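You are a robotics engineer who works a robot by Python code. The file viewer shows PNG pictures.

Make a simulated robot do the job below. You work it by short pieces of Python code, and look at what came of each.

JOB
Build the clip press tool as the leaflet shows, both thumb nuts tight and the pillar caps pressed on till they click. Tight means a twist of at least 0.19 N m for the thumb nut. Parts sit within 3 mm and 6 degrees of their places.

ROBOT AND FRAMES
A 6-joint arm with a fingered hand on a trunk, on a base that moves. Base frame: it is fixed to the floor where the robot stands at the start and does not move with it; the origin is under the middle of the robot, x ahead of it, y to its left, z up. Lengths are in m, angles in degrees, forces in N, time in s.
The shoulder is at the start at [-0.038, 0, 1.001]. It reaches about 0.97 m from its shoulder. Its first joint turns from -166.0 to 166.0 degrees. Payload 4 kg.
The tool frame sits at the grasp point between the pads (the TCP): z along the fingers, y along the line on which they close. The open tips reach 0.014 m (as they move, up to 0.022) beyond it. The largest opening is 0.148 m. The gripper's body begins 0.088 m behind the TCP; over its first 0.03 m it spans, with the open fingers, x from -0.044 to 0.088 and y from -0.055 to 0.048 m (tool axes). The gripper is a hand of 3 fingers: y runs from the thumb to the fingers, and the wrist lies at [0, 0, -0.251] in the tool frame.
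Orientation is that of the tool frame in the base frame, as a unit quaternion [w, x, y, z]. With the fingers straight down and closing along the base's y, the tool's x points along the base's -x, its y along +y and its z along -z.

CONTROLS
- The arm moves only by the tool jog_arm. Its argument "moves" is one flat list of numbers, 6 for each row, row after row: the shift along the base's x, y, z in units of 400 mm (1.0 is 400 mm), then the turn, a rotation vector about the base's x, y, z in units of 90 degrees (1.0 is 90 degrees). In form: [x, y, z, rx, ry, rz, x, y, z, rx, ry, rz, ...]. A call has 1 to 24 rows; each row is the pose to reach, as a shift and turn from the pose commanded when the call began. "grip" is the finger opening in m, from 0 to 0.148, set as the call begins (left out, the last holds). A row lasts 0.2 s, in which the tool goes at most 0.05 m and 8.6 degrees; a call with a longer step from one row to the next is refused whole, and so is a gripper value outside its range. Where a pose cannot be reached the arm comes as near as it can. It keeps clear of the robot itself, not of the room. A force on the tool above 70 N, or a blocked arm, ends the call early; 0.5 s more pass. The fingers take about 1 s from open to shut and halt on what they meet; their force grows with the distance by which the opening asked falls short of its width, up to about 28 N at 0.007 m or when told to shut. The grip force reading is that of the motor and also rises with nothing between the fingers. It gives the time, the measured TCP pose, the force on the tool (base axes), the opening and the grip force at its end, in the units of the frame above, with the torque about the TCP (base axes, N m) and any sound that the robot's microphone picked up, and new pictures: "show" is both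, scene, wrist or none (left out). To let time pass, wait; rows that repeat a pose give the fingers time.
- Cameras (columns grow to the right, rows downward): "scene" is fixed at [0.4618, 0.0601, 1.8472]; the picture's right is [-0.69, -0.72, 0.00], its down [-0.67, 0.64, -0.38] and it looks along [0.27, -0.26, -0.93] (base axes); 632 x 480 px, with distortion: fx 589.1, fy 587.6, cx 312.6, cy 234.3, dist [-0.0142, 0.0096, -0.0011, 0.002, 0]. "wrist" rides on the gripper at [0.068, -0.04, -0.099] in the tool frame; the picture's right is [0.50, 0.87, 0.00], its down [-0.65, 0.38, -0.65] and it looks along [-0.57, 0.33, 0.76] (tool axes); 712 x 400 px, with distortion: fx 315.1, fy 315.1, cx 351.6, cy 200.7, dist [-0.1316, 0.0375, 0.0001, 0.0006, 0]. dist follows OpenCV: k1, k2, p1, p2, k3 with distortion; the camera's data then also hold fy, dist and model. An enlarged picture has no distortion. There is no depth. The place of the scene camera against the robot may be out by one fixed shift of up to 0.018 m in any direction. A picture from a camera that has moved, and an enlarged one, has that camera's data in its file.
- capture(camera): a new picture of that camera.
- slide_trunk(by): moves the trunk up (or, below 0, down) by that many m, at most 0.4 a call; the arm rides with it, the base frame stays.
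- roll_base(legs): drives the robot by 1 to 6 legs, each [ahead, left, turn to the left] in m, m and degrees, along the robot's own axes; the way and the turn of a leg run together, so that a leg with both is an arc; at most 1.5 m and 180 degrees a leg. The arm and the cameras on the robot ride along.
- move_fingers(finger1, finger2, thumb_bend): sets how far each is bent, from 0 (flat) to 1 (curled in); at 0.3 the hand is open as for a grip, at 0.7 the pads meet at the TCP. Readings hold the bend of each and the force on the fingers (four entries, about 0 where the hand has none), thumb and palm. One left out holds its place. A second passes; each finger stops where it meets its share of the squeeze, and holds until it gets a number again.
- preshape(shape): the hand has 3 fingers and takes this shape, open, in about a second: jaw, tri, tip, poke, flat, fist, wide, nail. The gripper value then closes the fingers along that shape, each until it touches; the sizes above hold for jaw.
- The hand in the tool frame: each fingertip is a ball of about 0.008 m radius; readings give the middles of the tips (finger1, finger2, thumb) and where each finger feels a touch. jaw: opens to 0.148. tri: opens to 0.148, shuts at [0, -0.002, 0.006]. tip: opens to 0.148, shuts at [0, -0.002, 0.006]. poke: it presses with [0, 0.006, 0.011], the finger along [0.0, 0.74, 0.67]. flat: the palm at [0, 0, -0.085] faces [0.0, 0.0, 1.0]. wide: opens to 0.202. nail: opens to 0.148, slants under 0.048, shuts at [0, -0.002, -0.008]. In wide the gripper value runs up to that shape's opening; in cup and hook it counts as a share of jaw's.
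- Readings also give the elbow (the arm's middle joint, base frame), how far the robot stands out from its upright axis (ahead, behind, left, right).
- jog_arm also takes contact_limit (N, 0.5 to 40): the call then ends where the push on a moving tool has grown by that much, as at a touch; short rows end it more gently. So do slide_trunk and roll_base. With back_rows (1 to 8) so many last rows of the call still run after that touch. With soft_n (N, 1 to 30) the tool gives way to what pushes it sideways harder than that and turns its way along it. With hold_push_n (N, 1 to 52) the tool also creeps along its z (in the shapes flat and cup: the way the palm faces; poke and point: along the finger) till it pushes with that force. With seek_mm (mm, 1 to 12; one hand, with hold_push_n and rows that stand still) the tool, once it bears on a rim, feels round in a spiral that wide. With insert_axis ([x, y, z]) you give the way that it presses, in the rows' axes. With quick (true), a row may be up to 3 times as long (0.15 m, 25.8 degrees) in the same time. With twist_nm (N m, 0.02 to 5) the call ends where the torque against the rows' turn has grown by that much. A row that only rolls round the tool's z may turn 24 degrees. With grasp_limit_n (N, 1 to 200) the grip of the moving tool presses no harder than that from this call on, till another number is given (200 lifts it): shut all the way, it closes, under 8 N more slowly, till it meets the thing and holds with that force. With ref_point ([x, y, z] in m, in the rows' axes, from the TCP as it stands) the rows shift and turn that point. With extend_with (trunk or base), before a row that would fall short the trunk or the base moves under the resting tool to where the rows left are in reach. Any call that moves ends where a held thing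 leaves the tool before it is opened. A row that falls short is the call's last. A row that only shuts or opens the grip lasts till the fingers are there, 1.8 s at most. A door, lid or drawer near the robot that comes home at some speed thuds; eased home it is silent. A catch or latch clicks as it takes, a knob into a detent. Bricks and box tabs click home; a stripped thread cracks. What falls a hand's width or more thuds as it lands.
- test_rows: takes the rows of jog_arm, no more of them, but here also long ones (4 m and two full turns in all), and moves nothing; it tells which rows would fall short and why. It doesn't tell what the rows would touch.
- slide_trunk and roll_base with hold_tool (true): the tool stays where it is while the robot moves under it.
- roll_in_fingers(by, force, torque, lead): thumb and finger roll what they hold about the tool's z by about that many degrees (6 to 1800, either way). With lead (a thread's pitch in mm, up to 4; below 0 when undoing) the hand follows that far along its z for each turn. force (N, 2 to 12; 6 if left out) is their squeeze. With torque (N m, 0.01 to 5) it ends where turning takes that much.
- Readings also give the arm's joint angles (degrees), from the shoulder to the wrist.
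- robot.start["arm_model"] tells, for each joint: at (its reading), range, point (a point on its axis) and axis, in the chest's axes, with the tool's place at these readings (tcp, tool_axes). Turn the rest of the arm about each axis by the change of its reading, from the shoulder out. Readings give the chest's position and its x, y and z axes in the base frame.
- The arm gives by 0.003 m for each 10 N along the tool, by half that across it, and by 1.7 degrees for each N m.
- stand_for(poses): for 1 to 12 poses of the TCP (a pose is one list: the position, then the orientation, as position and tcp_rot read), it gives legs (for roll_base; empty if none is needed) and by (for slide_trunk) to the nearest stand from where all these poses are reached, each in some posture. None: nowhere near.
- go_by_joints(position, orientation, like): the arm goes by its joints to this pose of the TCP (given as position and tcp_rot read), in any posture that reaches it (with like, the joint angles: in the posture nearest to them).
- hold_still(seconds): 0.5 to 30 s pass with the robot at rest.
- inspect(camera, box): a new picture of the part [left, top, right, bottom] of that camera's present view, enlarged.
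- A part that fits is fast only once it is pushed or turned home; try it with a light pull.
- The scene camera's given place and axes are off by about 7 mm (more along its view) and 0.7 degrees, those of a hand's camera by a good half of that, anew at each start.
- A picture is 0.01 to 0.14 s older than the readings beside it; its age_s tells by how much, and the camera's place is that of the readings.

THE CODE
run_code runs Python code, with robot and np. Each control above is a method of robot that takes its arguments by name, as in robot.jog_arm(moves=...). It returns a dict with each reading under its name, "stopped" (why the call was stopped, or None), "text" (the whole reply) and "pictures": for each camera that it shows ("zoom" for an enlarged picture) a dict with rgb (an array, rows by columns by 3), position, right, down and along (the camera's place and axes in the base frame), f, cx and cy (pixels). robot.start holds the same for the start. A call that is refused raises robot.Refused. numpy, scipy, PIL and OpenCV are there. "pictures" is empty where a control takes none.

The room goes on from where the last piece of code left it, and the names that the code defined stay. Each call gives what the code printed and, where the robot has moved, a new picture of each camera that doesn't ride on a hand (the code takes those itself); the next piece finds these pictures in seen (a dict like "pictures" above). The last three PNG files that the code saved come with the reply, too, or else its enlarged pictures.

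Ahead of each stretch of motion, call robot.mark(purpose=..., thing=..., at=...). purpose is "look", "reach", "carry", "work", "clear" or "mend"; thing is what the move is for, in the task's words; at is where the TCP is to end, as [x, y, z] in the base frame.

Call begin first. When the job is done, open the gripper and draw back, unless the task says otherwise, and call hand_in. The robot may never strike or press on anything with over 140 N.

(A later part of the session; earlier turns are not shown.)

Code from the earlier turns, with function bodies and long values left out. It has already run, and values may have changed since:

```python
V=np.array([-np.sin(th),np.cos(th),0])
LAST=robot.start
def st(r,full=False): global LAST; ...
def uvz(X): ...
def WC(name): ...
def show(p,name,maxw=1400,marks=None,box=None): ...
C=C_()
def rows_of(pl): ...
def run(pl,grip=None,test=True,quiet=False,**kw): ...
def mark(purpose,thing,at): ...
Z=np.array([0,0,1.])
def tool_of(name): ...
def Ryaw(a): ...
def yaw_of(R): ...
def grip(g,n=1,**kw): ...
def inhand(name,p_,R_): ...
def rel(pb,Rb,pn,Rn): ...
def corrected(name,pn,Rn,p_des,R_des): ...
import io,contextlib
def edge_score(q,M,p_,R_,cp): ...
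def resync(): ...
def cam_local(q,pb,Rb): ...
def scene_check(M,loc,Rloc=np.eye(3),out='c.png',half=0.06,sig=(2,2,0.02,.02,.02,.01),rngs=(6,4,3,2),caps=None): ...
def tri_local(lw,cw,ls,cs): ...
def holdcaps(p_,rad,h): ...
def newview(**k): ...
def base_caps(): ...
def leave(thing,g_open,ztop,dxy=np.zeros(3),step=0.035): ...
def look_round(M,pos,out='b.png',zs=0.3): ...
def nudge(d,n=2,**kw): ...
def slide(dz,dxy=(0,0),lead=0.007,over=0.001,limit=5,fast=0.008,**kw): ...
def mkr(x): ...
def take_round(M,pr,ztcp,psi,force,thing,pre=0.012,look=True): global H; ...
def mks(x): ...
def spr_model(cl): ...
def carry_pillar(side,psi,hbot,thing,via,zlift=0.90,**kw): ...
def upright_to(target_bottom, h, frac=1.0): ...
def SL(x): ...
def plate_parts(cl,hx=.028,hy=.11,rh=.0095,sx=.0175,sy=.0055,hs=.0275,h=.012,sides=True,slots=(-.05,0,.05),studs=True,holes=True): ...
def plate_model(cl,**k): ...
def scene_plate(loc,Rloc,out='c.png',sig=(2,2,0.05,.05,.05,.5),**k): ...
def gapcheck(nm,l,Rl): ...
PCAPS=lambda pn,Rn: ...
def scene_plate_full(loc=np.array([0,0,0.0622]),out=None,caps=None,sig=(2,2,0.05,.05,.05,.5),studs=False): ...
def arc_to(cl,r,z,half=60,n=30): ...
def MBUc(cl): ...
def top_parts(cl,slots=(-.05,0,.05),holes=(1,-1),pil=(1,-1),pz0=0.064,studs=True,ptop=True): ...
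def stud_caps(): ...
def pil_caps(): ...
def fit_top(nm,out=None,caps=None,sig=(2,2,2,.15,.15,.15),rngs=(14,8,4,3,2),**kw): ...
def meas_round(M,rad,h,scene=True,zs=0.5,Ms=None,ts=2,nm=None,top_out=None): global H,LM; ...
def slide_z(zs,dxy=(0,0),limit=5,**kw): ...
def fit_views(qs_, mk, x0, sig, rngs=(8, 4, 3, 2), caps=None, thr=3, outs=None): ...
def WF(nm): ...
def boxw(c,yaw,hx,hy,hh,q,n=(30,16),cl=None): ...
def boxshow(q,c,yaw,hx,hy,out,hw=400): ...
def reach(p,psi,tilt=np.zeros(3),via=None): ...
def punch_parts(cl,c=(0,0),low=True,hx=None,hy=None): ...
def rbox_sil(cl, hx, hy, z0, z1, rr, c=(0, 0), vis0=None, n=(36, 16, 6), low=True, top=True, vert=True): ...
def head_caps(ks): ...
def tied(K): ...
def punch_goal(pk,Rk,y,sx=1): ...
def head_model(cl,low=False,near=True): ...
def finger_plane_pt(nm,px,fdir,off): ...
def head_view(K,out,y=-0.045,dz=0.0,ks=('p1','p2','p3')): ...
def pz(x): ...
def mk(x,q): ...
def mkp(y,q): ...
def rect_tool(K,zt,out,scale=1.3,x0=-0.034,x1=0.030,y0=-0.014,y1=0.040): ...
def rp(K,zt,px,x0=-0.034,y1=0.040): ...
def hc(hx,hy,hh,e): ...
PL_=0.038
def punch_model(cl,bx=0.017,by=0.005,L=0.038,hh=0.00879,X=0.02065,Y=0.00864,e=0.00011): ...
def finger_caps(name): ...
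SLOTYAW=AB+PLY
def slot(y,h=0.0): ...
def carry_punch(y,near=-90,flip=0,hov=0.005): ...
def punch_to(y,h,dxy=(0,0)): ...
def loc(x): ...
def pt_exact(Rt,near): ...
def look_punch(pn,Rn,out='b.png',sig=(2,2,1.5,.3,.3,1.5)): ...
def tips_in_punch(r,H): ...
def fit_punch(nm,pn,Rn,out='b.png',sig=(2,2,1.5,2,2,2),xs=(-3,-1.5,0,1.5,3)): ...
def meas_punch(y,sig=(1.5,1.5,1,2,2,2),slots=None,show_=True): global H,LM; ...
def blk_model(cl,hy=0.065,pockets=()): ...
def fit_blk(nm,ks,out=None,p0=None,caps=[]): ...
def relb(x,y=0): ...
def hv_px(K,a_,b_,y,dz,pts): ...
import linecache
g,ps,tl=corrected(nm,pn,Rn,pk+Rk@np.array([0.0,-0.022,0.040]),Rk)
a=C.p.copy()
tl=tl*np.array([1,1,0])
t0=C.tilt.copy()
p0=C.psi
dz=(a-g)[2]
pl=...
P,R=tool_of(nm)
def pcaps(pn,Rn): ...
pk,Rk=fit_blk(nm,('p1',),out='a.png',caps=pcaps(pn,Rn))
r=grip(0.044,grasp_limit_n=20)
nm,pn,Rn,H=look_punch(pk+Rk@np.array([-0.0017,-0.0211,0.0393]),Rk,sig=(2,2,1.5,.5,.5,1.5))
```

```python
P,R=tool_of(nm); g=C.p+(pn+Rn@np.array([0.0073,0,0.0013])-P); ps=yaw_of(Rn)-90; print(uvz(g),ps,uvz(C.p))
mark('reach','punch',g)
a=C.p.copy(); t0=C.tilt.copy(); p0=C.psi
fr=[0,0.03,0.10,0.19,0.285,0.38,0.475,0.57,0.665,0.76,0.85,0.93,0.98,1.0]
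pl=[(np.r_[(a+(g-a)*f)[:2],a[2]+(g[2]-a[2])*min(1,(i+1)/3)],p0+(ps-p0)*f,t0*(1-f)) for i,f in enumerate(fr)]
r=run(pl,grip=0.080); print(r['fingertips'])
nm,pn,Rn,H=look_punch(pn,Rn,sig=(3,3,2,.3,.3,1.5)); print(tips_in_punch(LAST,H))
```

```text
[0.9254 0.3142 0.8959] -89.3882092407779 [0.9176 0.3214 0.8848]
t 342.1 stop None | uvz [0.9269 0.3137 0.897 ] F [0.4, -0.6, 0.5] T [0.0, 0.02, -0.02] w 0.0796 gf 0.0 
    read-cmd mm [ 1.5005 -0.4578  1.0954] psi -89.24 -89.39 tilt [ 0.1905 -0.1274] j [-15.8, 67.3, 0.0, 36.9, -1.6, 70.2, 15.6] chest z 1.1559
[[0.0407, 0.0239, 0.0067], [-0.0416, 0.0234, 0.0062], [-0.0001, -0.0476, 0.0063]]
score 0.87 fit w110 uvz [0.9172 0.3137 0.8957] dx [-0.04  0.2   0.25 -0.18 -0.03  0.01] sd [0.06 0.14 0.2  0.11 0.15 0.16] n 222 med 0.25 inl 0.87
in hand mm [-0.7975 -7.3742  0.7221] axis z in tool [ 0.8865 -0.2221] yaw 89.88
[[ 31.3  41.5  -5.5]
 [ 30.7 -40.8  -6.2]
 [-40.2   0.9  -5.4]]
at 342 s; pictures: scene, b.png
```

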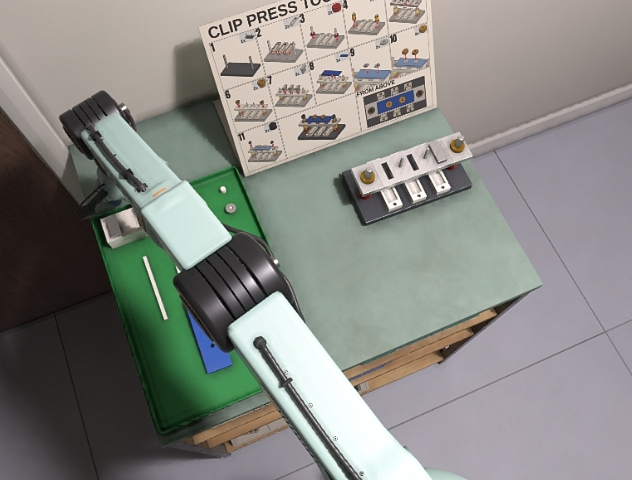

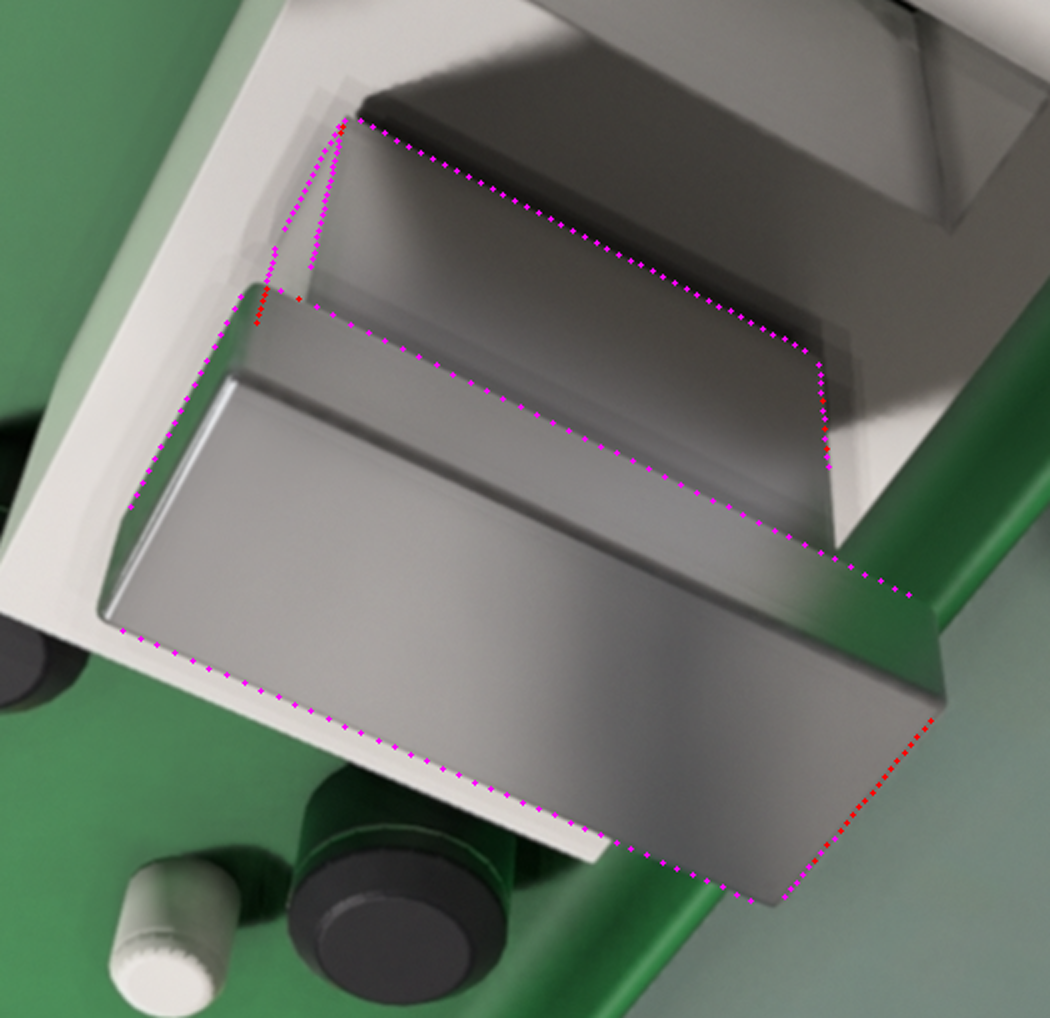

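```python
r=st(robot.move_fingers(finger1=0.628,finger2=0.628,thumb_bend=0.525)); print(r['fingertips'],r['bend'],r['finger forces'],tips_in_punch(r,H))
r=st(robot.move_fingers(finger1=0.688,finger2=0.688,thumb_bend=0.556)); print(r['fingertips'],r['bend'],r['finger forces'],r.get('touch'),uvz(np.array(r['contact_force'])))
nm=newview(); P,R=tool_of(nm); pn,Rn=fit_punch(nm,P+R@H[0],R@H[1],out='b.png',sig=(2,2,1.5,2,2,2)); H=inhand(nm,pn,Rn); print(tips_in_punch(LAST,H))
```

```text
t 343.0 stop None | uvz [0.9267 0.3137 0.8969] F [-0.1, 0.0, -0.6] T [0.04, -0.03, -0.01] w 0.0431 gf 0.1 
[[0.0218, 0.0131, 0.0058], [-0.0225, 0.0128, 0.0059], [-0.0001, -0.0405, 0.0056]] [0.61, 0.6, 0.52] [0.0, 0.0, 0.0, 0.0, 0.0, 0.0] [[ 20.5  22.6  -4.8]
 [ 20.1 -21.7  -5.6]
 [-33.1   0.8  -4.7]]
t 344.2 stop None | uvz [0.9269 0.3137 0.8974] F [0.2, 0.4, 1.7] T [0.02, -0.05, 0.01] w 0.0307 gf 6.6 
[[0.0143, 0.008, 0.0075], [-0.0153, 0.007, 0.0083], [-0.001, -0.0374, 0.0055]] [0.65, 0.65, 0.54] [5.6, 5.9, 0.1, 0.1, 2.3, 0.0] [[0.0092, 0.0067, 0.0079], [-0.0097, 0.0071, 0.0084], [0.0001, -0.0299, 0.0064]] [0.0379 0.4456 1.7   ]
score 0.89 fit w111 uvz [0.9157 0.3146 0.8958] dx [-0.   -0.03 -0.04  0.02 -0.01 -0.  ] sd [0.15 0.17 0.24 0.12 0.31 0.23] n 165 med 0.16 inl 0.91
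in hand mm [-0.1974 -8.9649  1.3318] axis z in tool [1.1059 0.3353] yaw 90.1
[[ 17.   14.6  -5.8]
 [ 16.  -14.9  -7.2]
 [-28.4  -0.8  -4.3]]
at 344 s; pictures: scene, b.png
```

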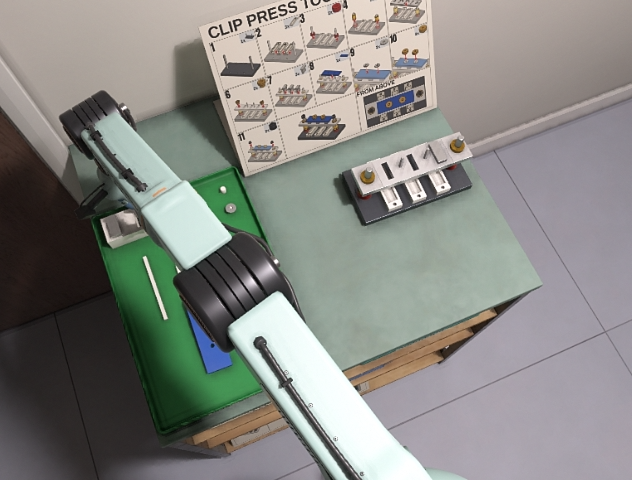

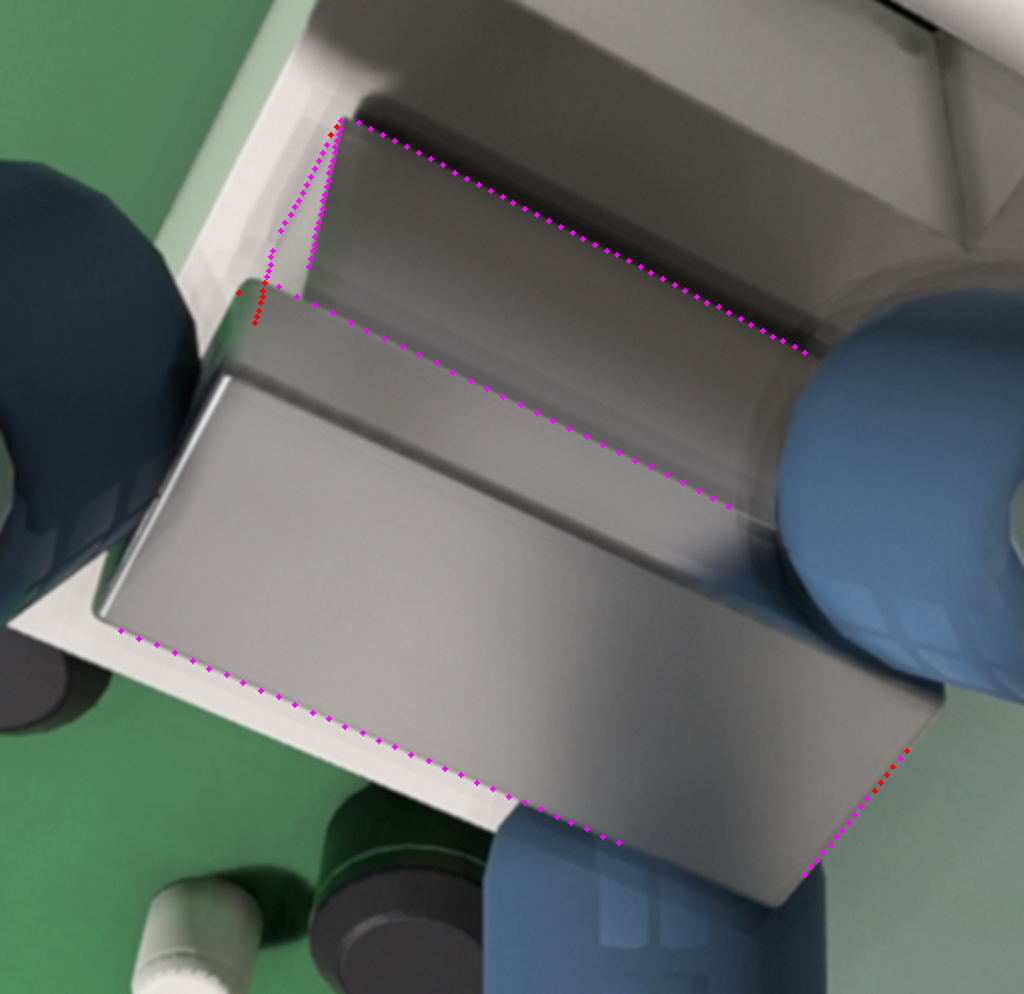

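```python
r=st(robot.move_fingers(thumb_bend=0.566)); print(r['fingertips'],r['bend'],r['finger forces'],r.get('touch'),uvz(np.array(r['contact_force'])))
print(SLOTYAW,PL_)
```

```text
t 345.1 stop None | uvz [0.9266 0.3137 0.8972] F [0.1, 0.4, 0.7] T [-0.02, -0.03, 0.0] w 0.0236 gf 8.1 
[[0.0152, 0.0071, 0.0082], [-0.0154, 0.0078, 0.0084], [-0.0005, -0.0281, 0.0058]] [0.65, 0.64, 0.58] [5.4, 5.4, 0.0, 0.0, 4.5, 0.0] [[0.0093, 0.0067, 0.0076], [-0.0086, 0.0077, 0.0092], [0.0004, -0.0229, 0.0059]] [-0.055   0.4086  0.7   ]
-1.3411963498081478 0.038
at 345 s; pictures: scene
```

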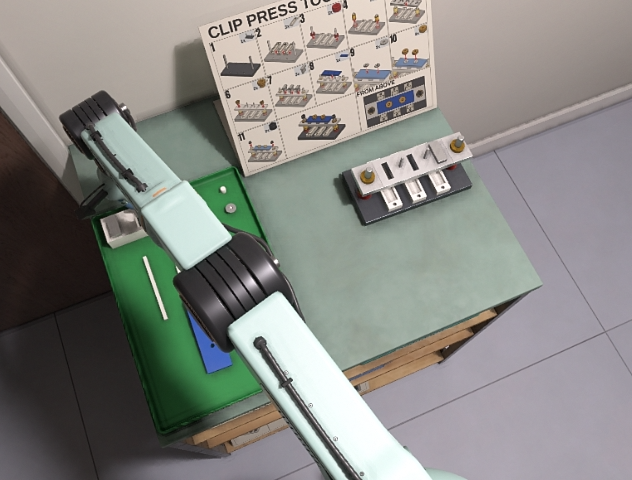

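```python
nm=newview(); P,R=tool_of(nm); pn,Rn=fit_punch(nm,P+R@(H[0]+np.array([0,0.006,0])),R@H[1],out='b.png',sig=(3,3,1.5,3,3,3),xs=(-6,-3,-1.5,0,1.5,3)); H=inhand(nm,pn,Rn); print(tips_in_punch(LAST,H)); show(WC(nm),'a.png',box=(900,400,1900,1200))
pk,Rk=fit_blk(nm,('p1',),caps=pcaps(pn,Rn)); rel(pk,Rk,pn,Rn)
```

```text
score 0.95 fit w112 uvz [0.923  0.3148 0.8962] dx [-0.01  0.01  0.02 -0.   -0.02 -0.01] sd [0.19 0.19 0.26 0.14 0.41 0.33] n 142 med 0.15 inl 0.98
in hand mm [-0.1896 -1.3703  0.6623] axis z in tool [0.9289 1.596 ] yaw 89.85
[[  8.7  15.5  -7. ]
 [  9.3 -15.1  -7.7]
 [-26.6  -0.1  -5.9]]
score 0.89 fit w112 uvz [0.9192 0.3359 0.8568] dx [-0.    0.01  0.01 -0.02 -0.01 -0.  ] sd [0.03 0.04 0.09 0.1  0.07 0.05] n 249 med 0.18 inl 0.9
rel mm [  3.6  -21.23  39.4 ] rot [-0.72  1.46  0.34]
at 345 s; pictures: b.png, a.png
```

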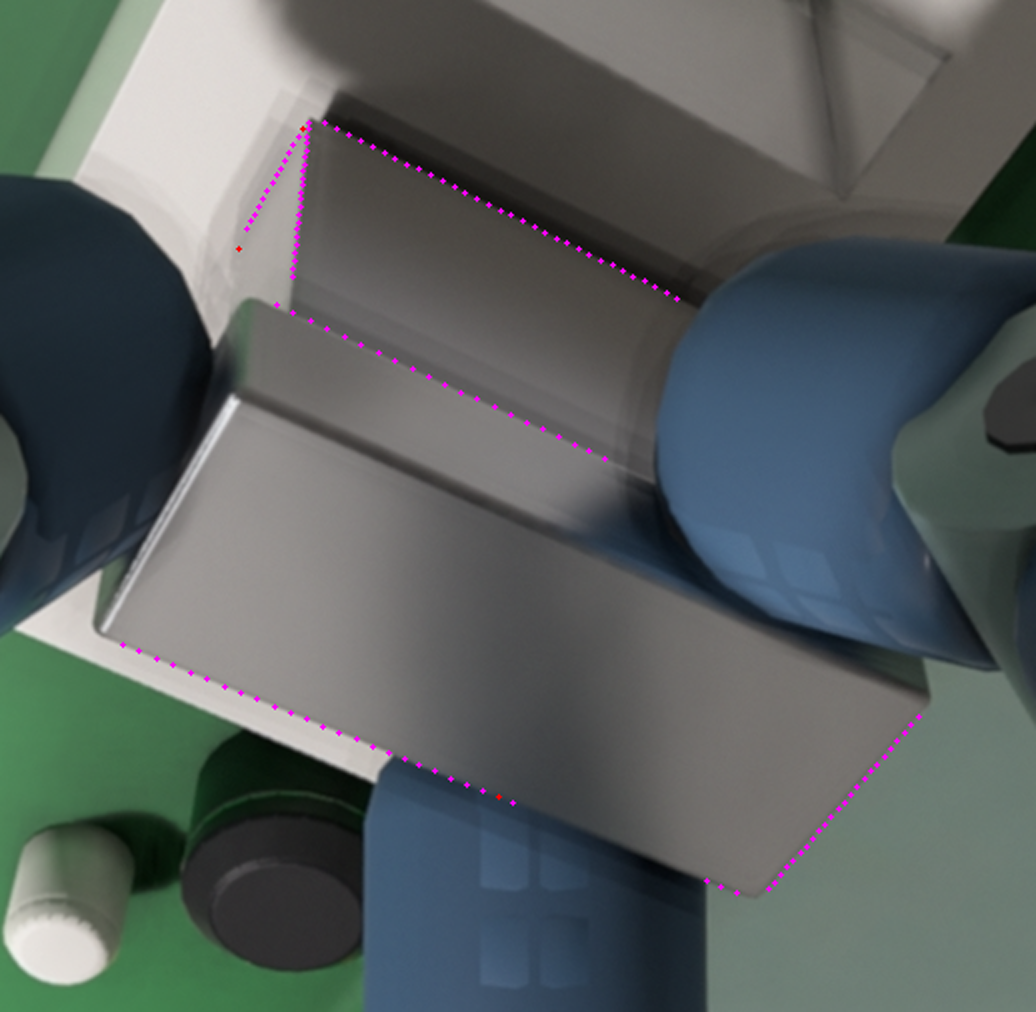

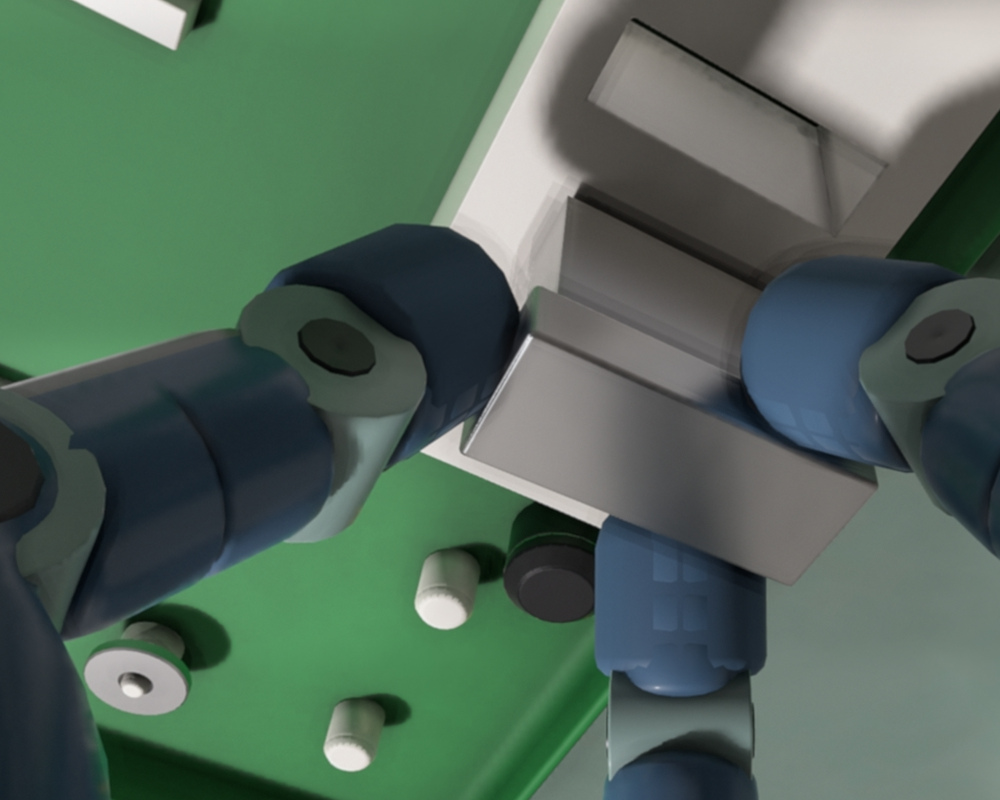

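```python
r=st(robot.hold_still(seconds=1.0)); print(r['fingertips'],r['bend'],r['finger forces'],r.get('touch'),uvz(np.array(r['contact_force'])))
nm=newview(); P,R=tool_of(nm); pn,Rn=fit_punch(nm,P+R@H[0],R@H[1],out='b.png',sig=(3,3,1.5,3,3,3),xs=(-3,-1.5,0,1.5,3)); H=inhand(nm,pn,Rn); print(tips_in_punch(LAST,H))
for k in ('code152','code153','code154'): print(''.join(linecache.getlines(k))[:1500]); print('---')
```

```text
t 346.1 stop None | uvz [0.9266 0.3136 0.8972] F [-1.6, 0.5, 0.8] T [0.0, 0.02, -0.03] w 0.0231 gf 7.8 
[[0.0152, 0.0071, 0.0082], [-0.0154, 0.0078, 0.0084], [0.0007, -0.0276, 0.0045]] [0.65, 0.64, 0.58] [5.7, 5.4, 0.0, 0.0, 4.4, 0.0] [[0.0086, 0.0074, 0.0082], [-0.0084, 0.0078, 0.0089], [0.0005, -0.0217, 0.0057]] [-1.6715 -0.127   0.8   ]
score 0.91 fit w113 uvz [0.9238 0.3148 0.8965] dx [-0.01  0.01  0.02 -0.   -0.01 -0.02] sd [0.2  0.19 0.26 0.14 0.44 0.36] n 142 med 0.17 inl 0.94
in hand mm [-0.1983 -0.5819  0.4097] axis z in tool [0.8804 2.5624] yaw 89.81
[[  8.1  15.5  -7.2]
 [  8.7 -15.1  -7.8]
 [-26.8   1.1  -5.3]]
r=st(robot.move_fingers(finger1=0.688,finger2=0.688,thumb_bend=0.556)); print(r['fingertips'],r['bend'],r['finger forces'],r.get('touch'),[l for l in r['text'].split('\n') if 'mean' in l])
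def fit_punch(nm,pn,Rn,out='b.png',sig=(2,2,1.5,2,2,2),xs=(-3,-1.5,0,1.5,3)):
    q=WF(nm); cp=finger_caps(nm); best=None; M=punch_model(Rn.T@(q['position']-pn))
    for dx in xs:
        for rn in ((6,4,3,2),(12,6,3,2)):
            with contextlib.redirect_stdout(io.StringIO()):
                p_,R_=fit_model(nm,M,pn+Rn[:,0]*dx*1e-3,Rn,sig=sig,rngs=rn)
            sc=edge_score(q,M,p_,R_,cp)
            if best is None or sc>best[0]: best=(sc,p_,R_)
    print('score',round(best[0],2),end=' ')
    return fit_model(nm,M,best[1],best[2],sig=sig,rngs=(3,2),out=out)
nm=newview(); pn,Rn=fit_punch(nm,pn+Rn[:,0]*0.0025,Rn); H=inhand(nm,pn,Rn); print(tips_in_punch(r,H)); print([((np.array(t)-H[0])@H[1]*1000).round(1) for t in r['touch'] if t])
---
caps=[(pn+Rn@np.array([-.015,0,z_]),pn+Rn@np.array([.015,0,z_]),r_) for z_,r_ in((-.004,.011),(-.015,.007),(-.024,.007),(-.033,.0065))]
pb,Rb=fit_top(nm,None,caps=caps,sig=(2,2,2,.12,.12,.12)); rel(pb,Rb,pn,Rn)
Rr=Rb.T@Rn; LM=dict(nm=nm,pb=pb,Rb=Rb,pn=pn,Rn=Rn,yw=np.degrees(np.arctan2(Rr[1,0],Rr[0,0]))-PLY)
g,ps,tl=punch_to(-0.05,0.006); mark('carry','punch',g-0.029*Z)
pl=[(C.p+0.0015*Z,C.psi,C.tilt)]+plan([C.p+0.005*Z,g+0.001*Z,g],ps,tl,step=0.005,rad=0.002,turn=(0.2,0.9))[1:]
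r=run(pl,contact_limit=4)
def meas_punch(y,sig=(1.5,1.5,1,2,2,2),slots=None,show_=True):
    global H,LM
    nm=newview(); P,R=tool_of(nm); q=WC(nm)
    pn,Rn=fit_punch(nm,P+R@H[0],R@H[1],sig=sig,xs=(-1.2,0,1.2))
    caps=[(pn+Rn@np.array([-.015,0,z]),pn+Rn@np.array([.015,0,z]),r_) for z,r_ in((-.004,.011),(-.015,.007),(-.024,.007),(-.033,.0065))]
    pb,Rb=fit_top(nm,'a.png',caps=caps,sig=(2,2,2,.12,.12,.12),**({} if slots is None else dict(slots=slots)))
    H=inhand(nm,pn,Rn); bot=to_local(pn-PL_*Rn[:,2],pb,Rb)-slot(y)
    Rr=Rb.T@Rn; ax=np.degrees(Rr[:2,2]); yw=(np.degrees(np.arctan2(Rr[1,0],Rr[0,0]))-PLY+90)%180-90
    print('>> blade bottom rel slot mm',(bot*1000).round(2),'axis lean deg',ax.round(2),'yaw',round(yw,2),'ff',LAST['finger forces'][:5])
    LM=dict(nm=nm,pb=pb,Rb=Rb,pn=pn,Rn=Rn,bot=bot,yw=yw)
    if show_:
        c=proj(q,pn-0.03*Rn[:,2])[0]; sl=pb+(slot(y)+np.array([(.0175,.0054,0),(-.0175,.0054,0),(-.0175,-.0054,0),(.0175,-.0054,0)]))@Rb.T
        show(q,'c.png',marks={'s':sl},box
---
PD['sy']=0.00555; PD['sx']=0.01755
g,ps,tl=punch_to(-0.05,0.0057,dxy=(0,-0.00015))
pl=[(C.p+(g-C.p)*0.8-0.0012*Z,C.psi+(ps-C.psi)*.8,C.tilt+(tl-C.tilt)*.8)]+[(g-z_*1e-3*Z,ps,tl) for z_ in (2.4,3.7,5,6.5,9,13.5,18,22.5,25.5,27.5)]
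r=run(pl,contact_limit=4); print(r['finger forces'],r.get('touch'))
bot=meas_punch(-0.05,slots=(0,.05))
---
at 346 s; pictures: scene, b.png
```

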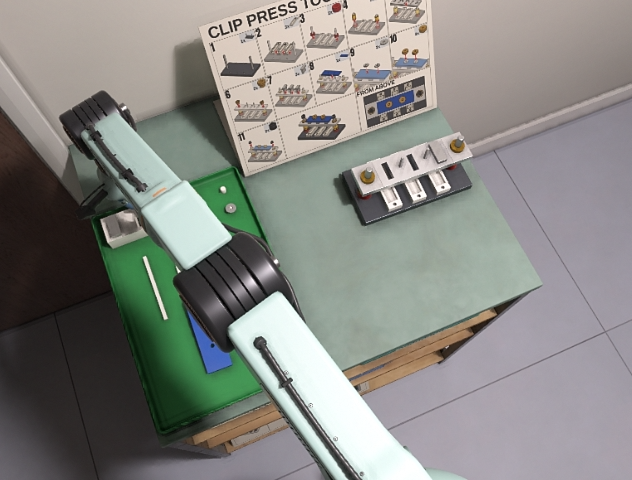

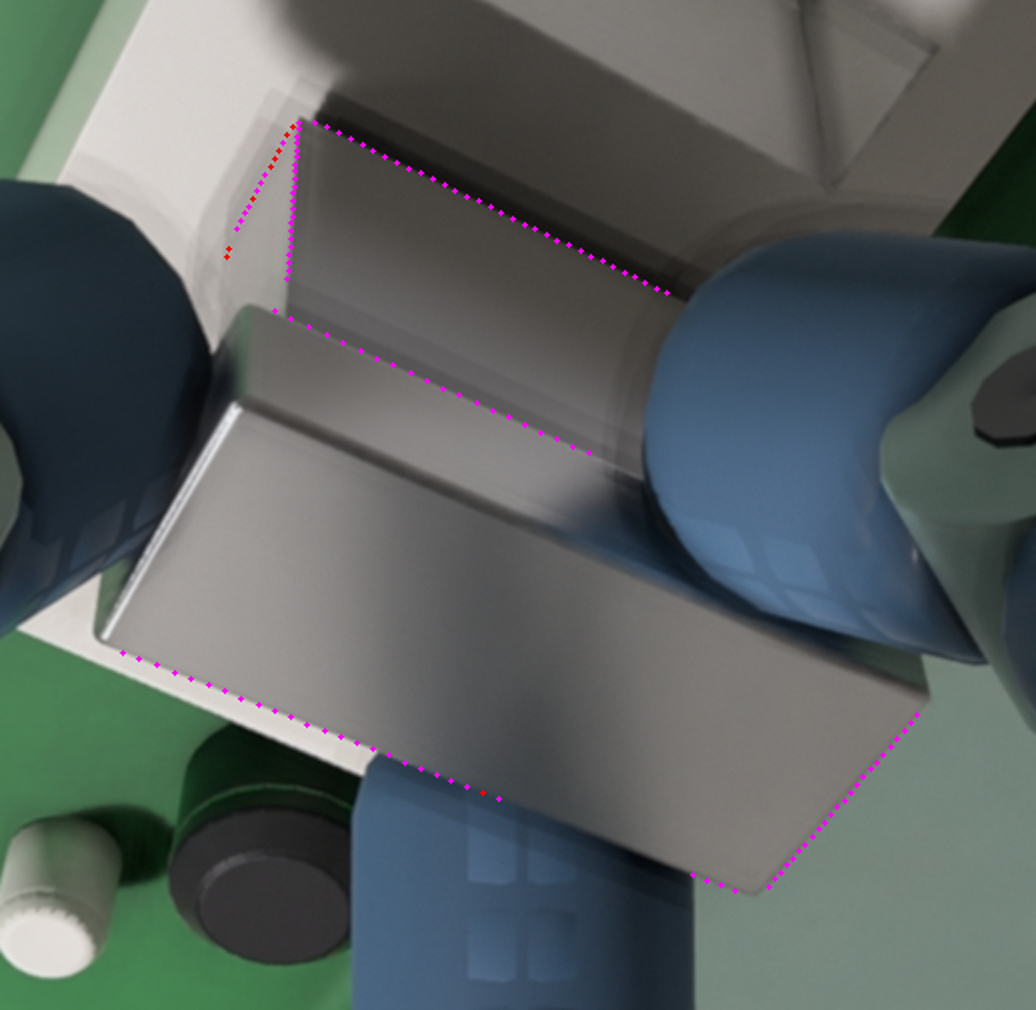

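```python
r=st(robot.move_fingers(finger1=0.715,finger2=0.715)); print(r['fingertips'],r['bend'],r['finger forces'],r.get('touch'),uvz(np.array(r['contact_force'])))
nm=newview(); P,R=tool_of(nm); pn,Rn=fit_punch(nm,P+R@H[0],R@H[1],out='b.png',sig=(3,3,1.5,3,3,3),xs=(-3,-1.5,0,1.5,3)); H=inhand(nm,pn,Rn); print(tips_in_punch(LAST,H))
```

```text
t 347.0 stop None | uvz [0.9267 0.3137 0.897 ] F [1.4, -0.9, 0.4] T [0.01, -0.03, 0.01] w 0.0279 gf 6.6 
[[0.0134, 0.005, 0.0083], [-0.0147, 0.0049, 0.0073], [-0.0002, -0.0344, 0.006]] [0.65, 0.65, 0.56] [6.7, 6.7, 0.0, 0.1, 0.0, 0.0] [[0.009, 0.0051, 0.0082], [-0.0092, 0.0051, 0.0084], None] [ 1.6336 -0.3186  0.4   ]
score 0.87 fit w114 uvz [0.9202 0.3148 0.8959] dx [-0.02 -0.02 -0.01  0.02 -0.05  0.03] sd [0.16 0.19 0.27 0.14 0.3  0.27] n 152 med 0.17 inl 0.93
in hand mm [-0.0308 -4.23    0.7296] axis z in tool [1.0239 0.0377] yaw 90.11
[[  9.2  13.6  -7.3]
 [  9.2 -14.5  -6.8]
 [-30.2  -0.1  -5.3]]
at 347 s; pictures: scene, b.png
```

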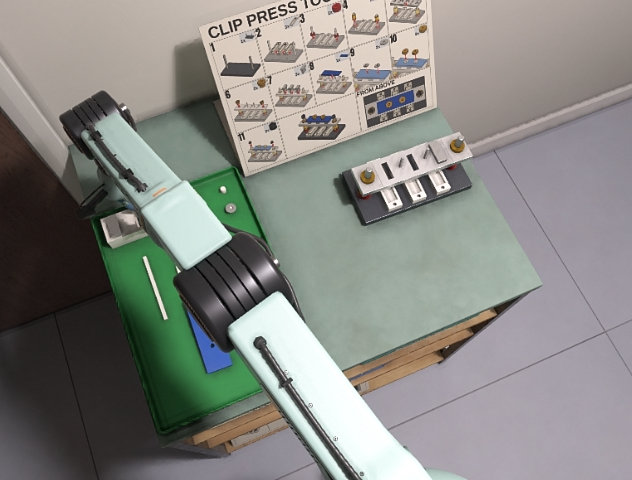

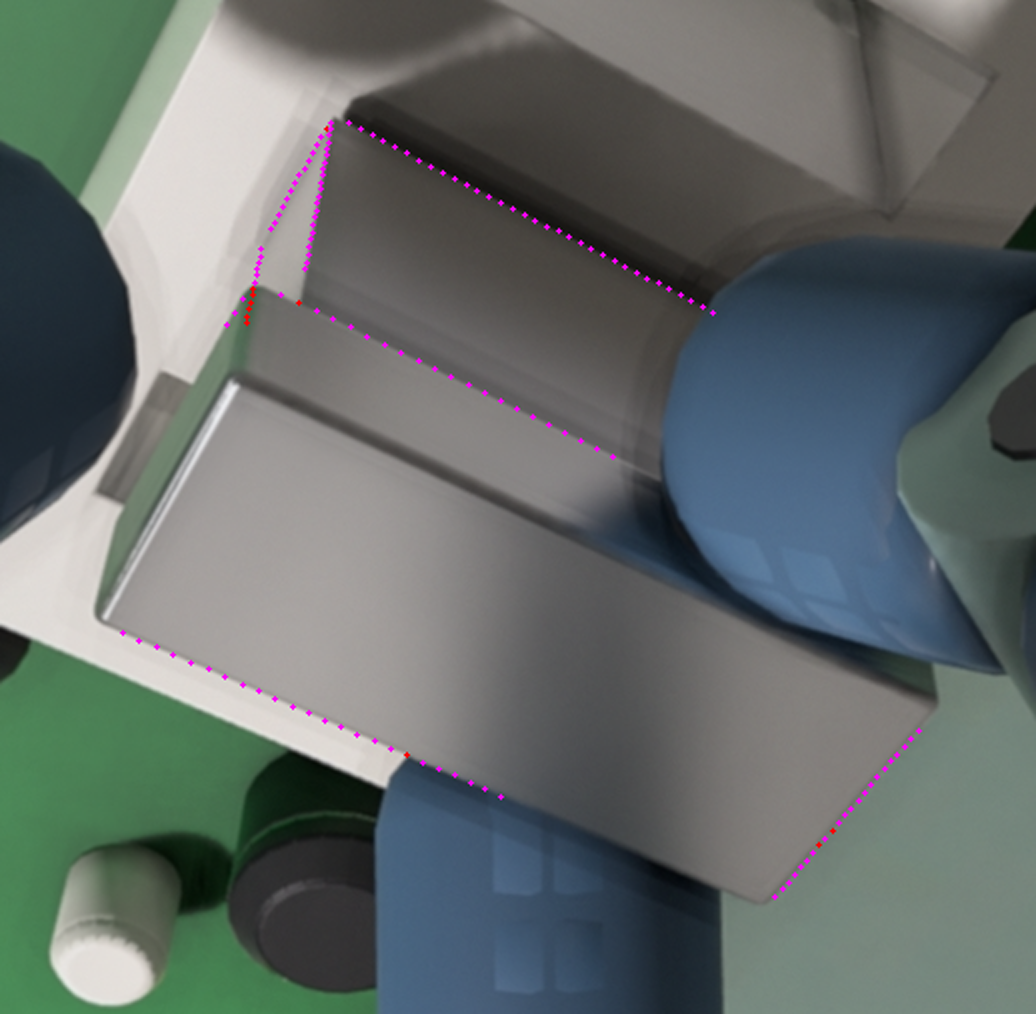

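```python
P,R=tool_of(nm); g=C.p+(pn+Rn@np.array([0.0175,0.0002,0.0018])-P); tl=-2.5*V
print(uvz(g),uvz(g-C.p)*1000)
pl=[(C.p+(g-C.p)*f,C.psi,C.tilt+(tl-C.tilt)*f) for f in (0.3,0.7,0.95,1)]
print(robot.test_rows(moves=rows_of(pl))['text'])
mark('mend','punch',g)
r=st(robot.move_fingers(finger1=0.60,finger2=0.60,thumb_bend=0.462)); print(r['fingertips'],r['bend'],r['finger forces'])
r=run(pl,contact_limit=2); print(r['fingertips'],r['bend'],r['finger forces'])
nm,pn,Rn,H=look_punch(pn,Rn,sig=(3,3,2,.3,.3,1.5)); print(tips_in_punch(LAST,H))
```

```text
[0.9386 0.3146 0.897 ] [13.2641  0.3536  1.1018]
every row is in reach
fingertips at the last pose, as now bent (base frame): [[0.999, -0.044, 0.889], [0.988, -0.071, 0.89], [0.956, -0.042, 0.89]]
t 347.9 stop None | uvz [0.9268 0.3137 0.8969] F [-0.2, 0.2, 0.7] T [-0.03, -0.03, -0.02] w 0.0533 gf 0.1 
[[0.0231, 0.0121, 0.0065], [-0.023, 0.0122, 0.0071], [0.0001, -0.0516, 0.0063]] [0.6, 0.6, 0.46] [0.1, 0.0, 0.0, 0.0, 0.1, 0.0]
t 349.0 stop None | uvz [0.9393 0.3152 0.898 ] F [0.0, 0.1, -0.4] T [0.0, 0.03, -0.03] w 0.0541 gf 0.1 
    read-cmd mm [0.662  0.6893 0.9936] psi -89.01 -89.39 tilt [-0.062  -2.5761] j [-15.8, 68.4, 0.0, 34.3, -2.4, 69.3, 15.7] chest z 1.1559
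[[0.0235, 0.0133, 0.0062], [-0.0221, 0.0129, 0.0056], [0.0001, -0.0516, 0.0063]] [0.6, 0.6, 0.46] [0.0, 0.0, 0.1, 0.0, 0.0, 0.1]
score 0.85 fit w115 uvz [0.9212 0.3146 0.8944] dx [-0.02 -0.01 -0.02  0.01 -0.1   0.09] sd [0.07 0.11 0.15 0.1  0.16 0.16] n 222 med 0.27 inl 0.85
in hand mm [ -0.2198 -17.1494   0.8389] axis z in tool [0.837  2.0488] yaw 88.66
[[ 31.2  23.1  -3.9]
 [ 29.7 -22.5  -4. ]
 [-34.2   1.2  -6.7]]
at 349 s; pictures: scene, b.png
```

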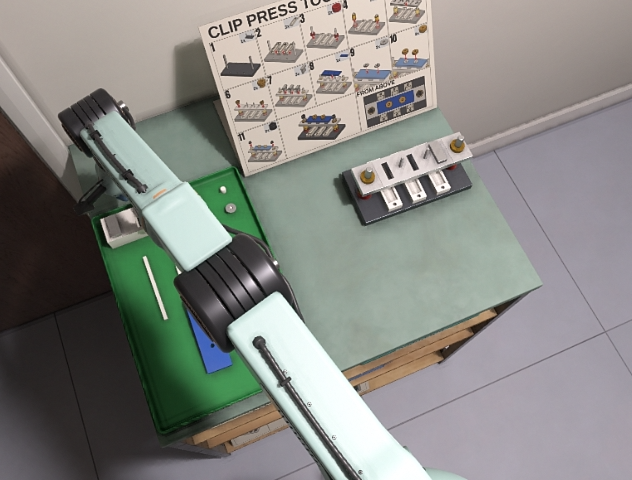

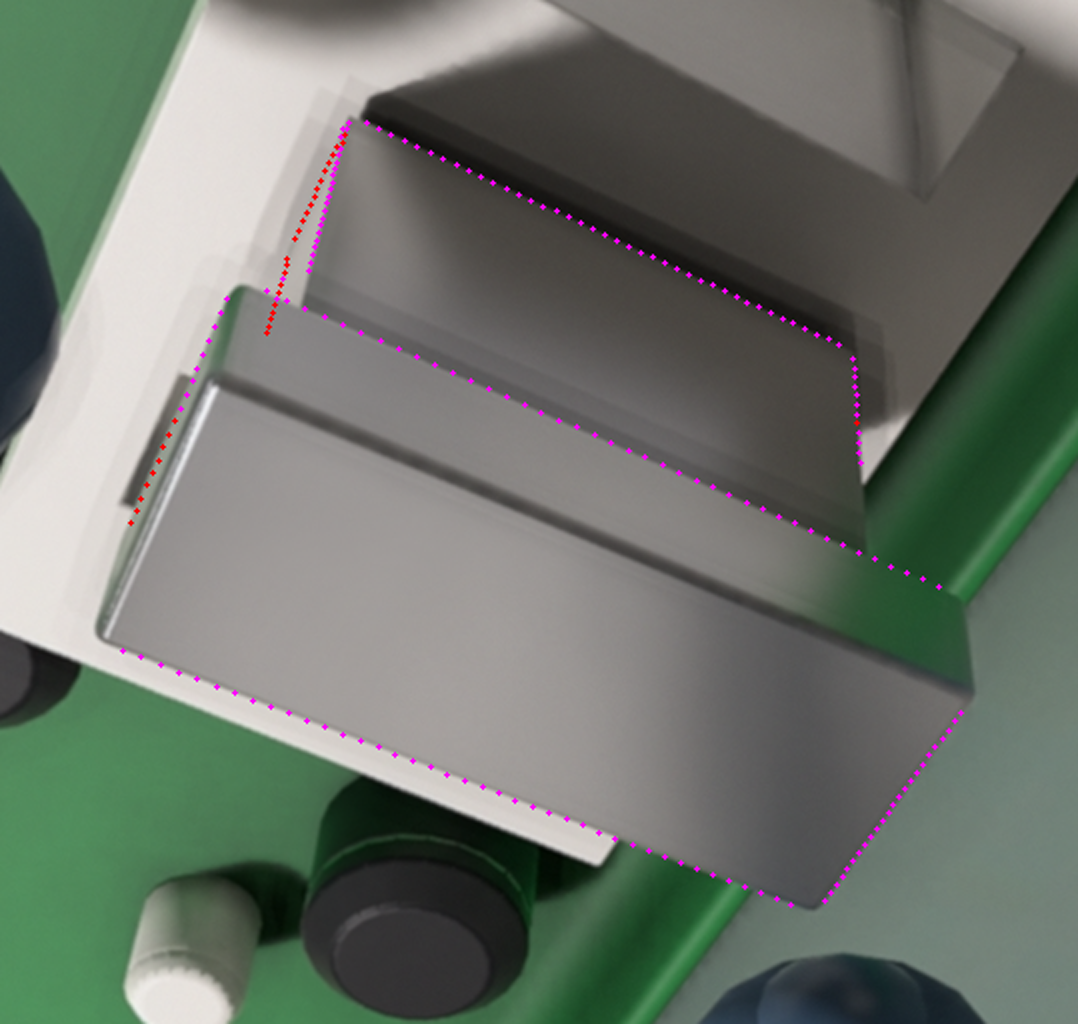

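```python
r=st(robot.move_fingers(finger1=0.695,finger2=0.695,thumb_bend=0.508)); print(r['fingertips'],r['bend'],r['finger forces'],r.get('touch'),uvz(np.array(r['contact_force'])))
r=st(robot.hold_still(seconds=0.6)); print(r['fingertips'],r['bend'],r['finger forces'],r.get('touch'),uvz(np.array(r['contact_force'])))
nm=newview(); P,R=tool_of(nm); pn,Rn=fit_punch(nm,P+R@H[0],R@H[1],out='b.png',sig=(3,3,1.5,3,3,3),xs=(-3,-1.5,0,1.5,3,5)); H=inhand(nm,pn,Rn); print(tips_in_punch(LAST,H))
```

```text
t 350.3 stop None | uvz [0.9387 0.3149 0.8977] F [0.5, -0.6, 1.1] T [-0.04, 0.01, 0.02] w 0.0349 gf 5.6 
[[0.006, 0.0034, 0.005], [-0.0095, 0.0073, 0.0071], [0.0001, -0.0473, 0.0066]] [0.71, 0.67, 0.5] [2.4, 4.4, 0.0, 0.0, 4.2, 0.0] [[-0.0009, 0.0015, 0.0062], [-0.0069, 0.0009, 0.0071], [-0.0014, -0.0413, 0.0076]] [ 0.6864 -0.3726  1.1   ]
t 350.9 stop None | uvz [0.9387 0.315  0.8973] F [0.4, -0.2, -0.2] T [0.01, 0.0, 0.01] w 0.0366 gf 2.6 
[[0.0081, 0.0041, 0.0063], [-0.0091, 0.0073, 0.007], [-0.0005, -0.0475, 0.006]] [0.69, 0.68, 0.49] [0.0, 2.7, 0.0, 0.0, 2.7, 0.0] [None, [-0.0078, 0.0007, 0.0071], [-0.0012, -0.0414, 0.0056]] [ 0.4456 -0.0379 -0.2   ]
score 0.36 fit w116 uvz [0.9205 0.3155 0.8953] dx [-0.04  0.21  0.38  0.05  0.01  0.03] sd [0.23 0.71 1.1  0.38 0.32 0.5 ] n 168 med 0.77 inl 0.55
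in hand mm [  0.6527 -17.859    0.251 ] axis z in tool [1.2639 0.9228] yaw 83.36
[[ 22.8   5.   -5.5]
 [ 24.  -12.5  -6.6]
 [-29.5   2.4  -6.2]]
at 351 s; pictures: scene, b.png
```

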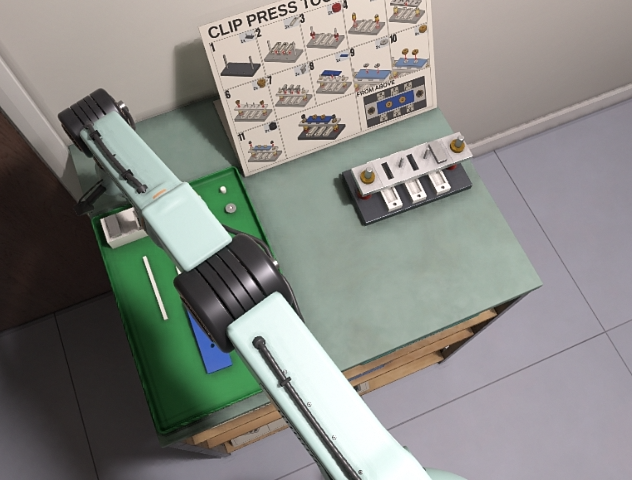

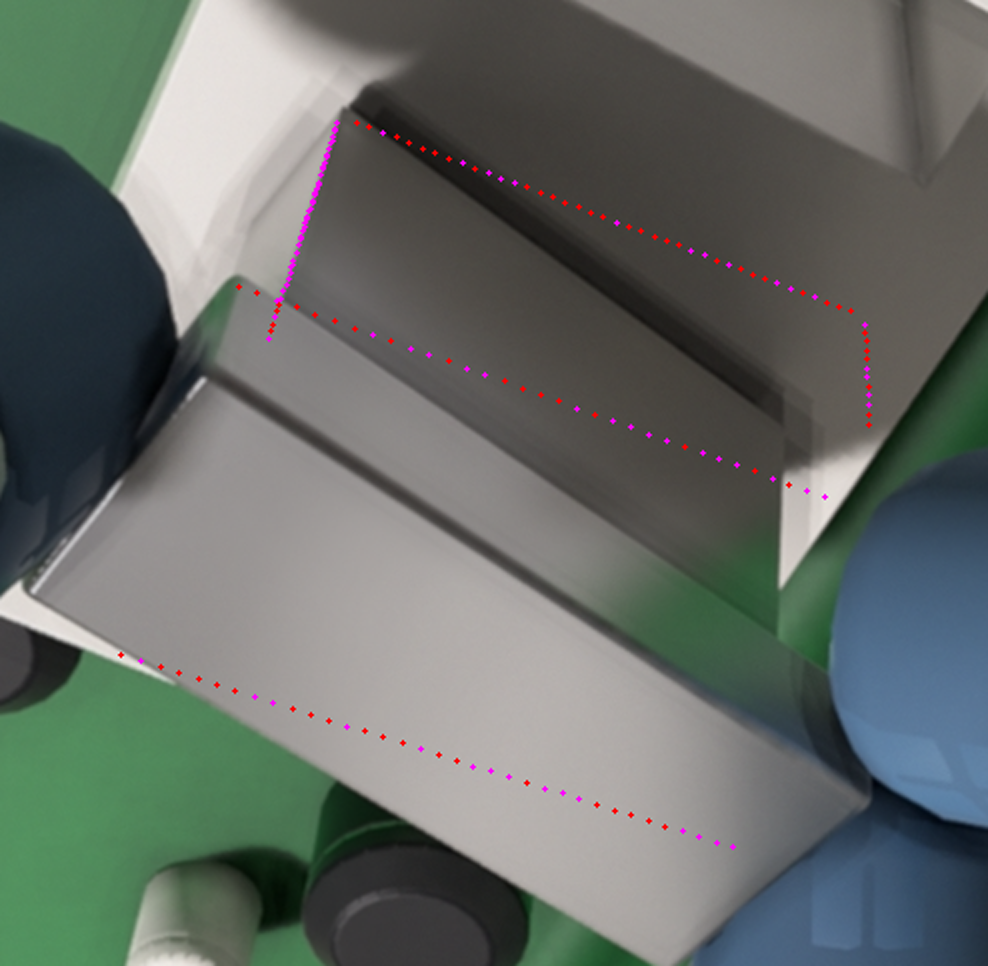

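```python
best=None
q=WF(nm); cp=finger_caps(nm)
for yw in (-8,-11,-14):
    R0=Ryaw(yw+1); p0=P+R@np.array([-0.0035,-0.020,0.0008])
    with contextlib.redirect_stdout(io.StringIO()):
        p_,R_=fit_punch(nm,p0,R0,out=None,sig=(3,3,1.5,1,1,3),xs=(-1.5,0,1.5))
    sc=edge_score(q,punch_model(R_.T@(q['position']-p_)),p_,R_,cp); print(yw,sc)
    if best is None or sc>best[0]: best=(sc,p_,R_)
pn,Rn=fit_punch(nm,best[1],best[2],out='b.png',sig=(2,2,1.5,1,1,2),xs=(0,)); H=inhand(nm,pn,Rn); print(tips_in_punch(LAST,H),yaw_of(Rn))
pk,Rk=fit_blk(nm,('p1',),caps=pcaps(pn,Rn)); rel(pk,Rk,pn,Rn); show(WC(nm),'a.png',box=(900,400,1900,1200))
```

```text
-8 0.9229102389771149
-11 0.9272237816847462
-14 0.9255351647513791
score 0.93 fit w116 uvz [0.9189 0.3098 0.8947] dx [-0.   -0.   -0.    0.   -0.01  0.  ] sd [0.12 0.17 0.23 0.13 0.25 0.18] n 173 med 0.18 inl 0.95
in hand mm [ -4.9776 -19.5501   0.7926] axis z in tool [-0.3435  1.107 ] yaw 100.98
[[ 20.8  17.3  -5.1]
 [ 27.3   1.1  -5.7]
 [-28.2  -0.9  -5.8]] -10.0132026027117
score 0.89 fit w116 uvz [0.9192 0.3359 0.8553] dx [ 0.01 -0.01 -0.01 -0.03  0.03  0.  ] sd [0.04 0.06 0.13 0.13 0.08 0.06] n 230 med 0.18 inl 0.84
rel mm [ -0.73 -26.08  39.34] rot [  0.52  -1.46 -10.78]
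at 351 s; pictures: b.png, a.png
```

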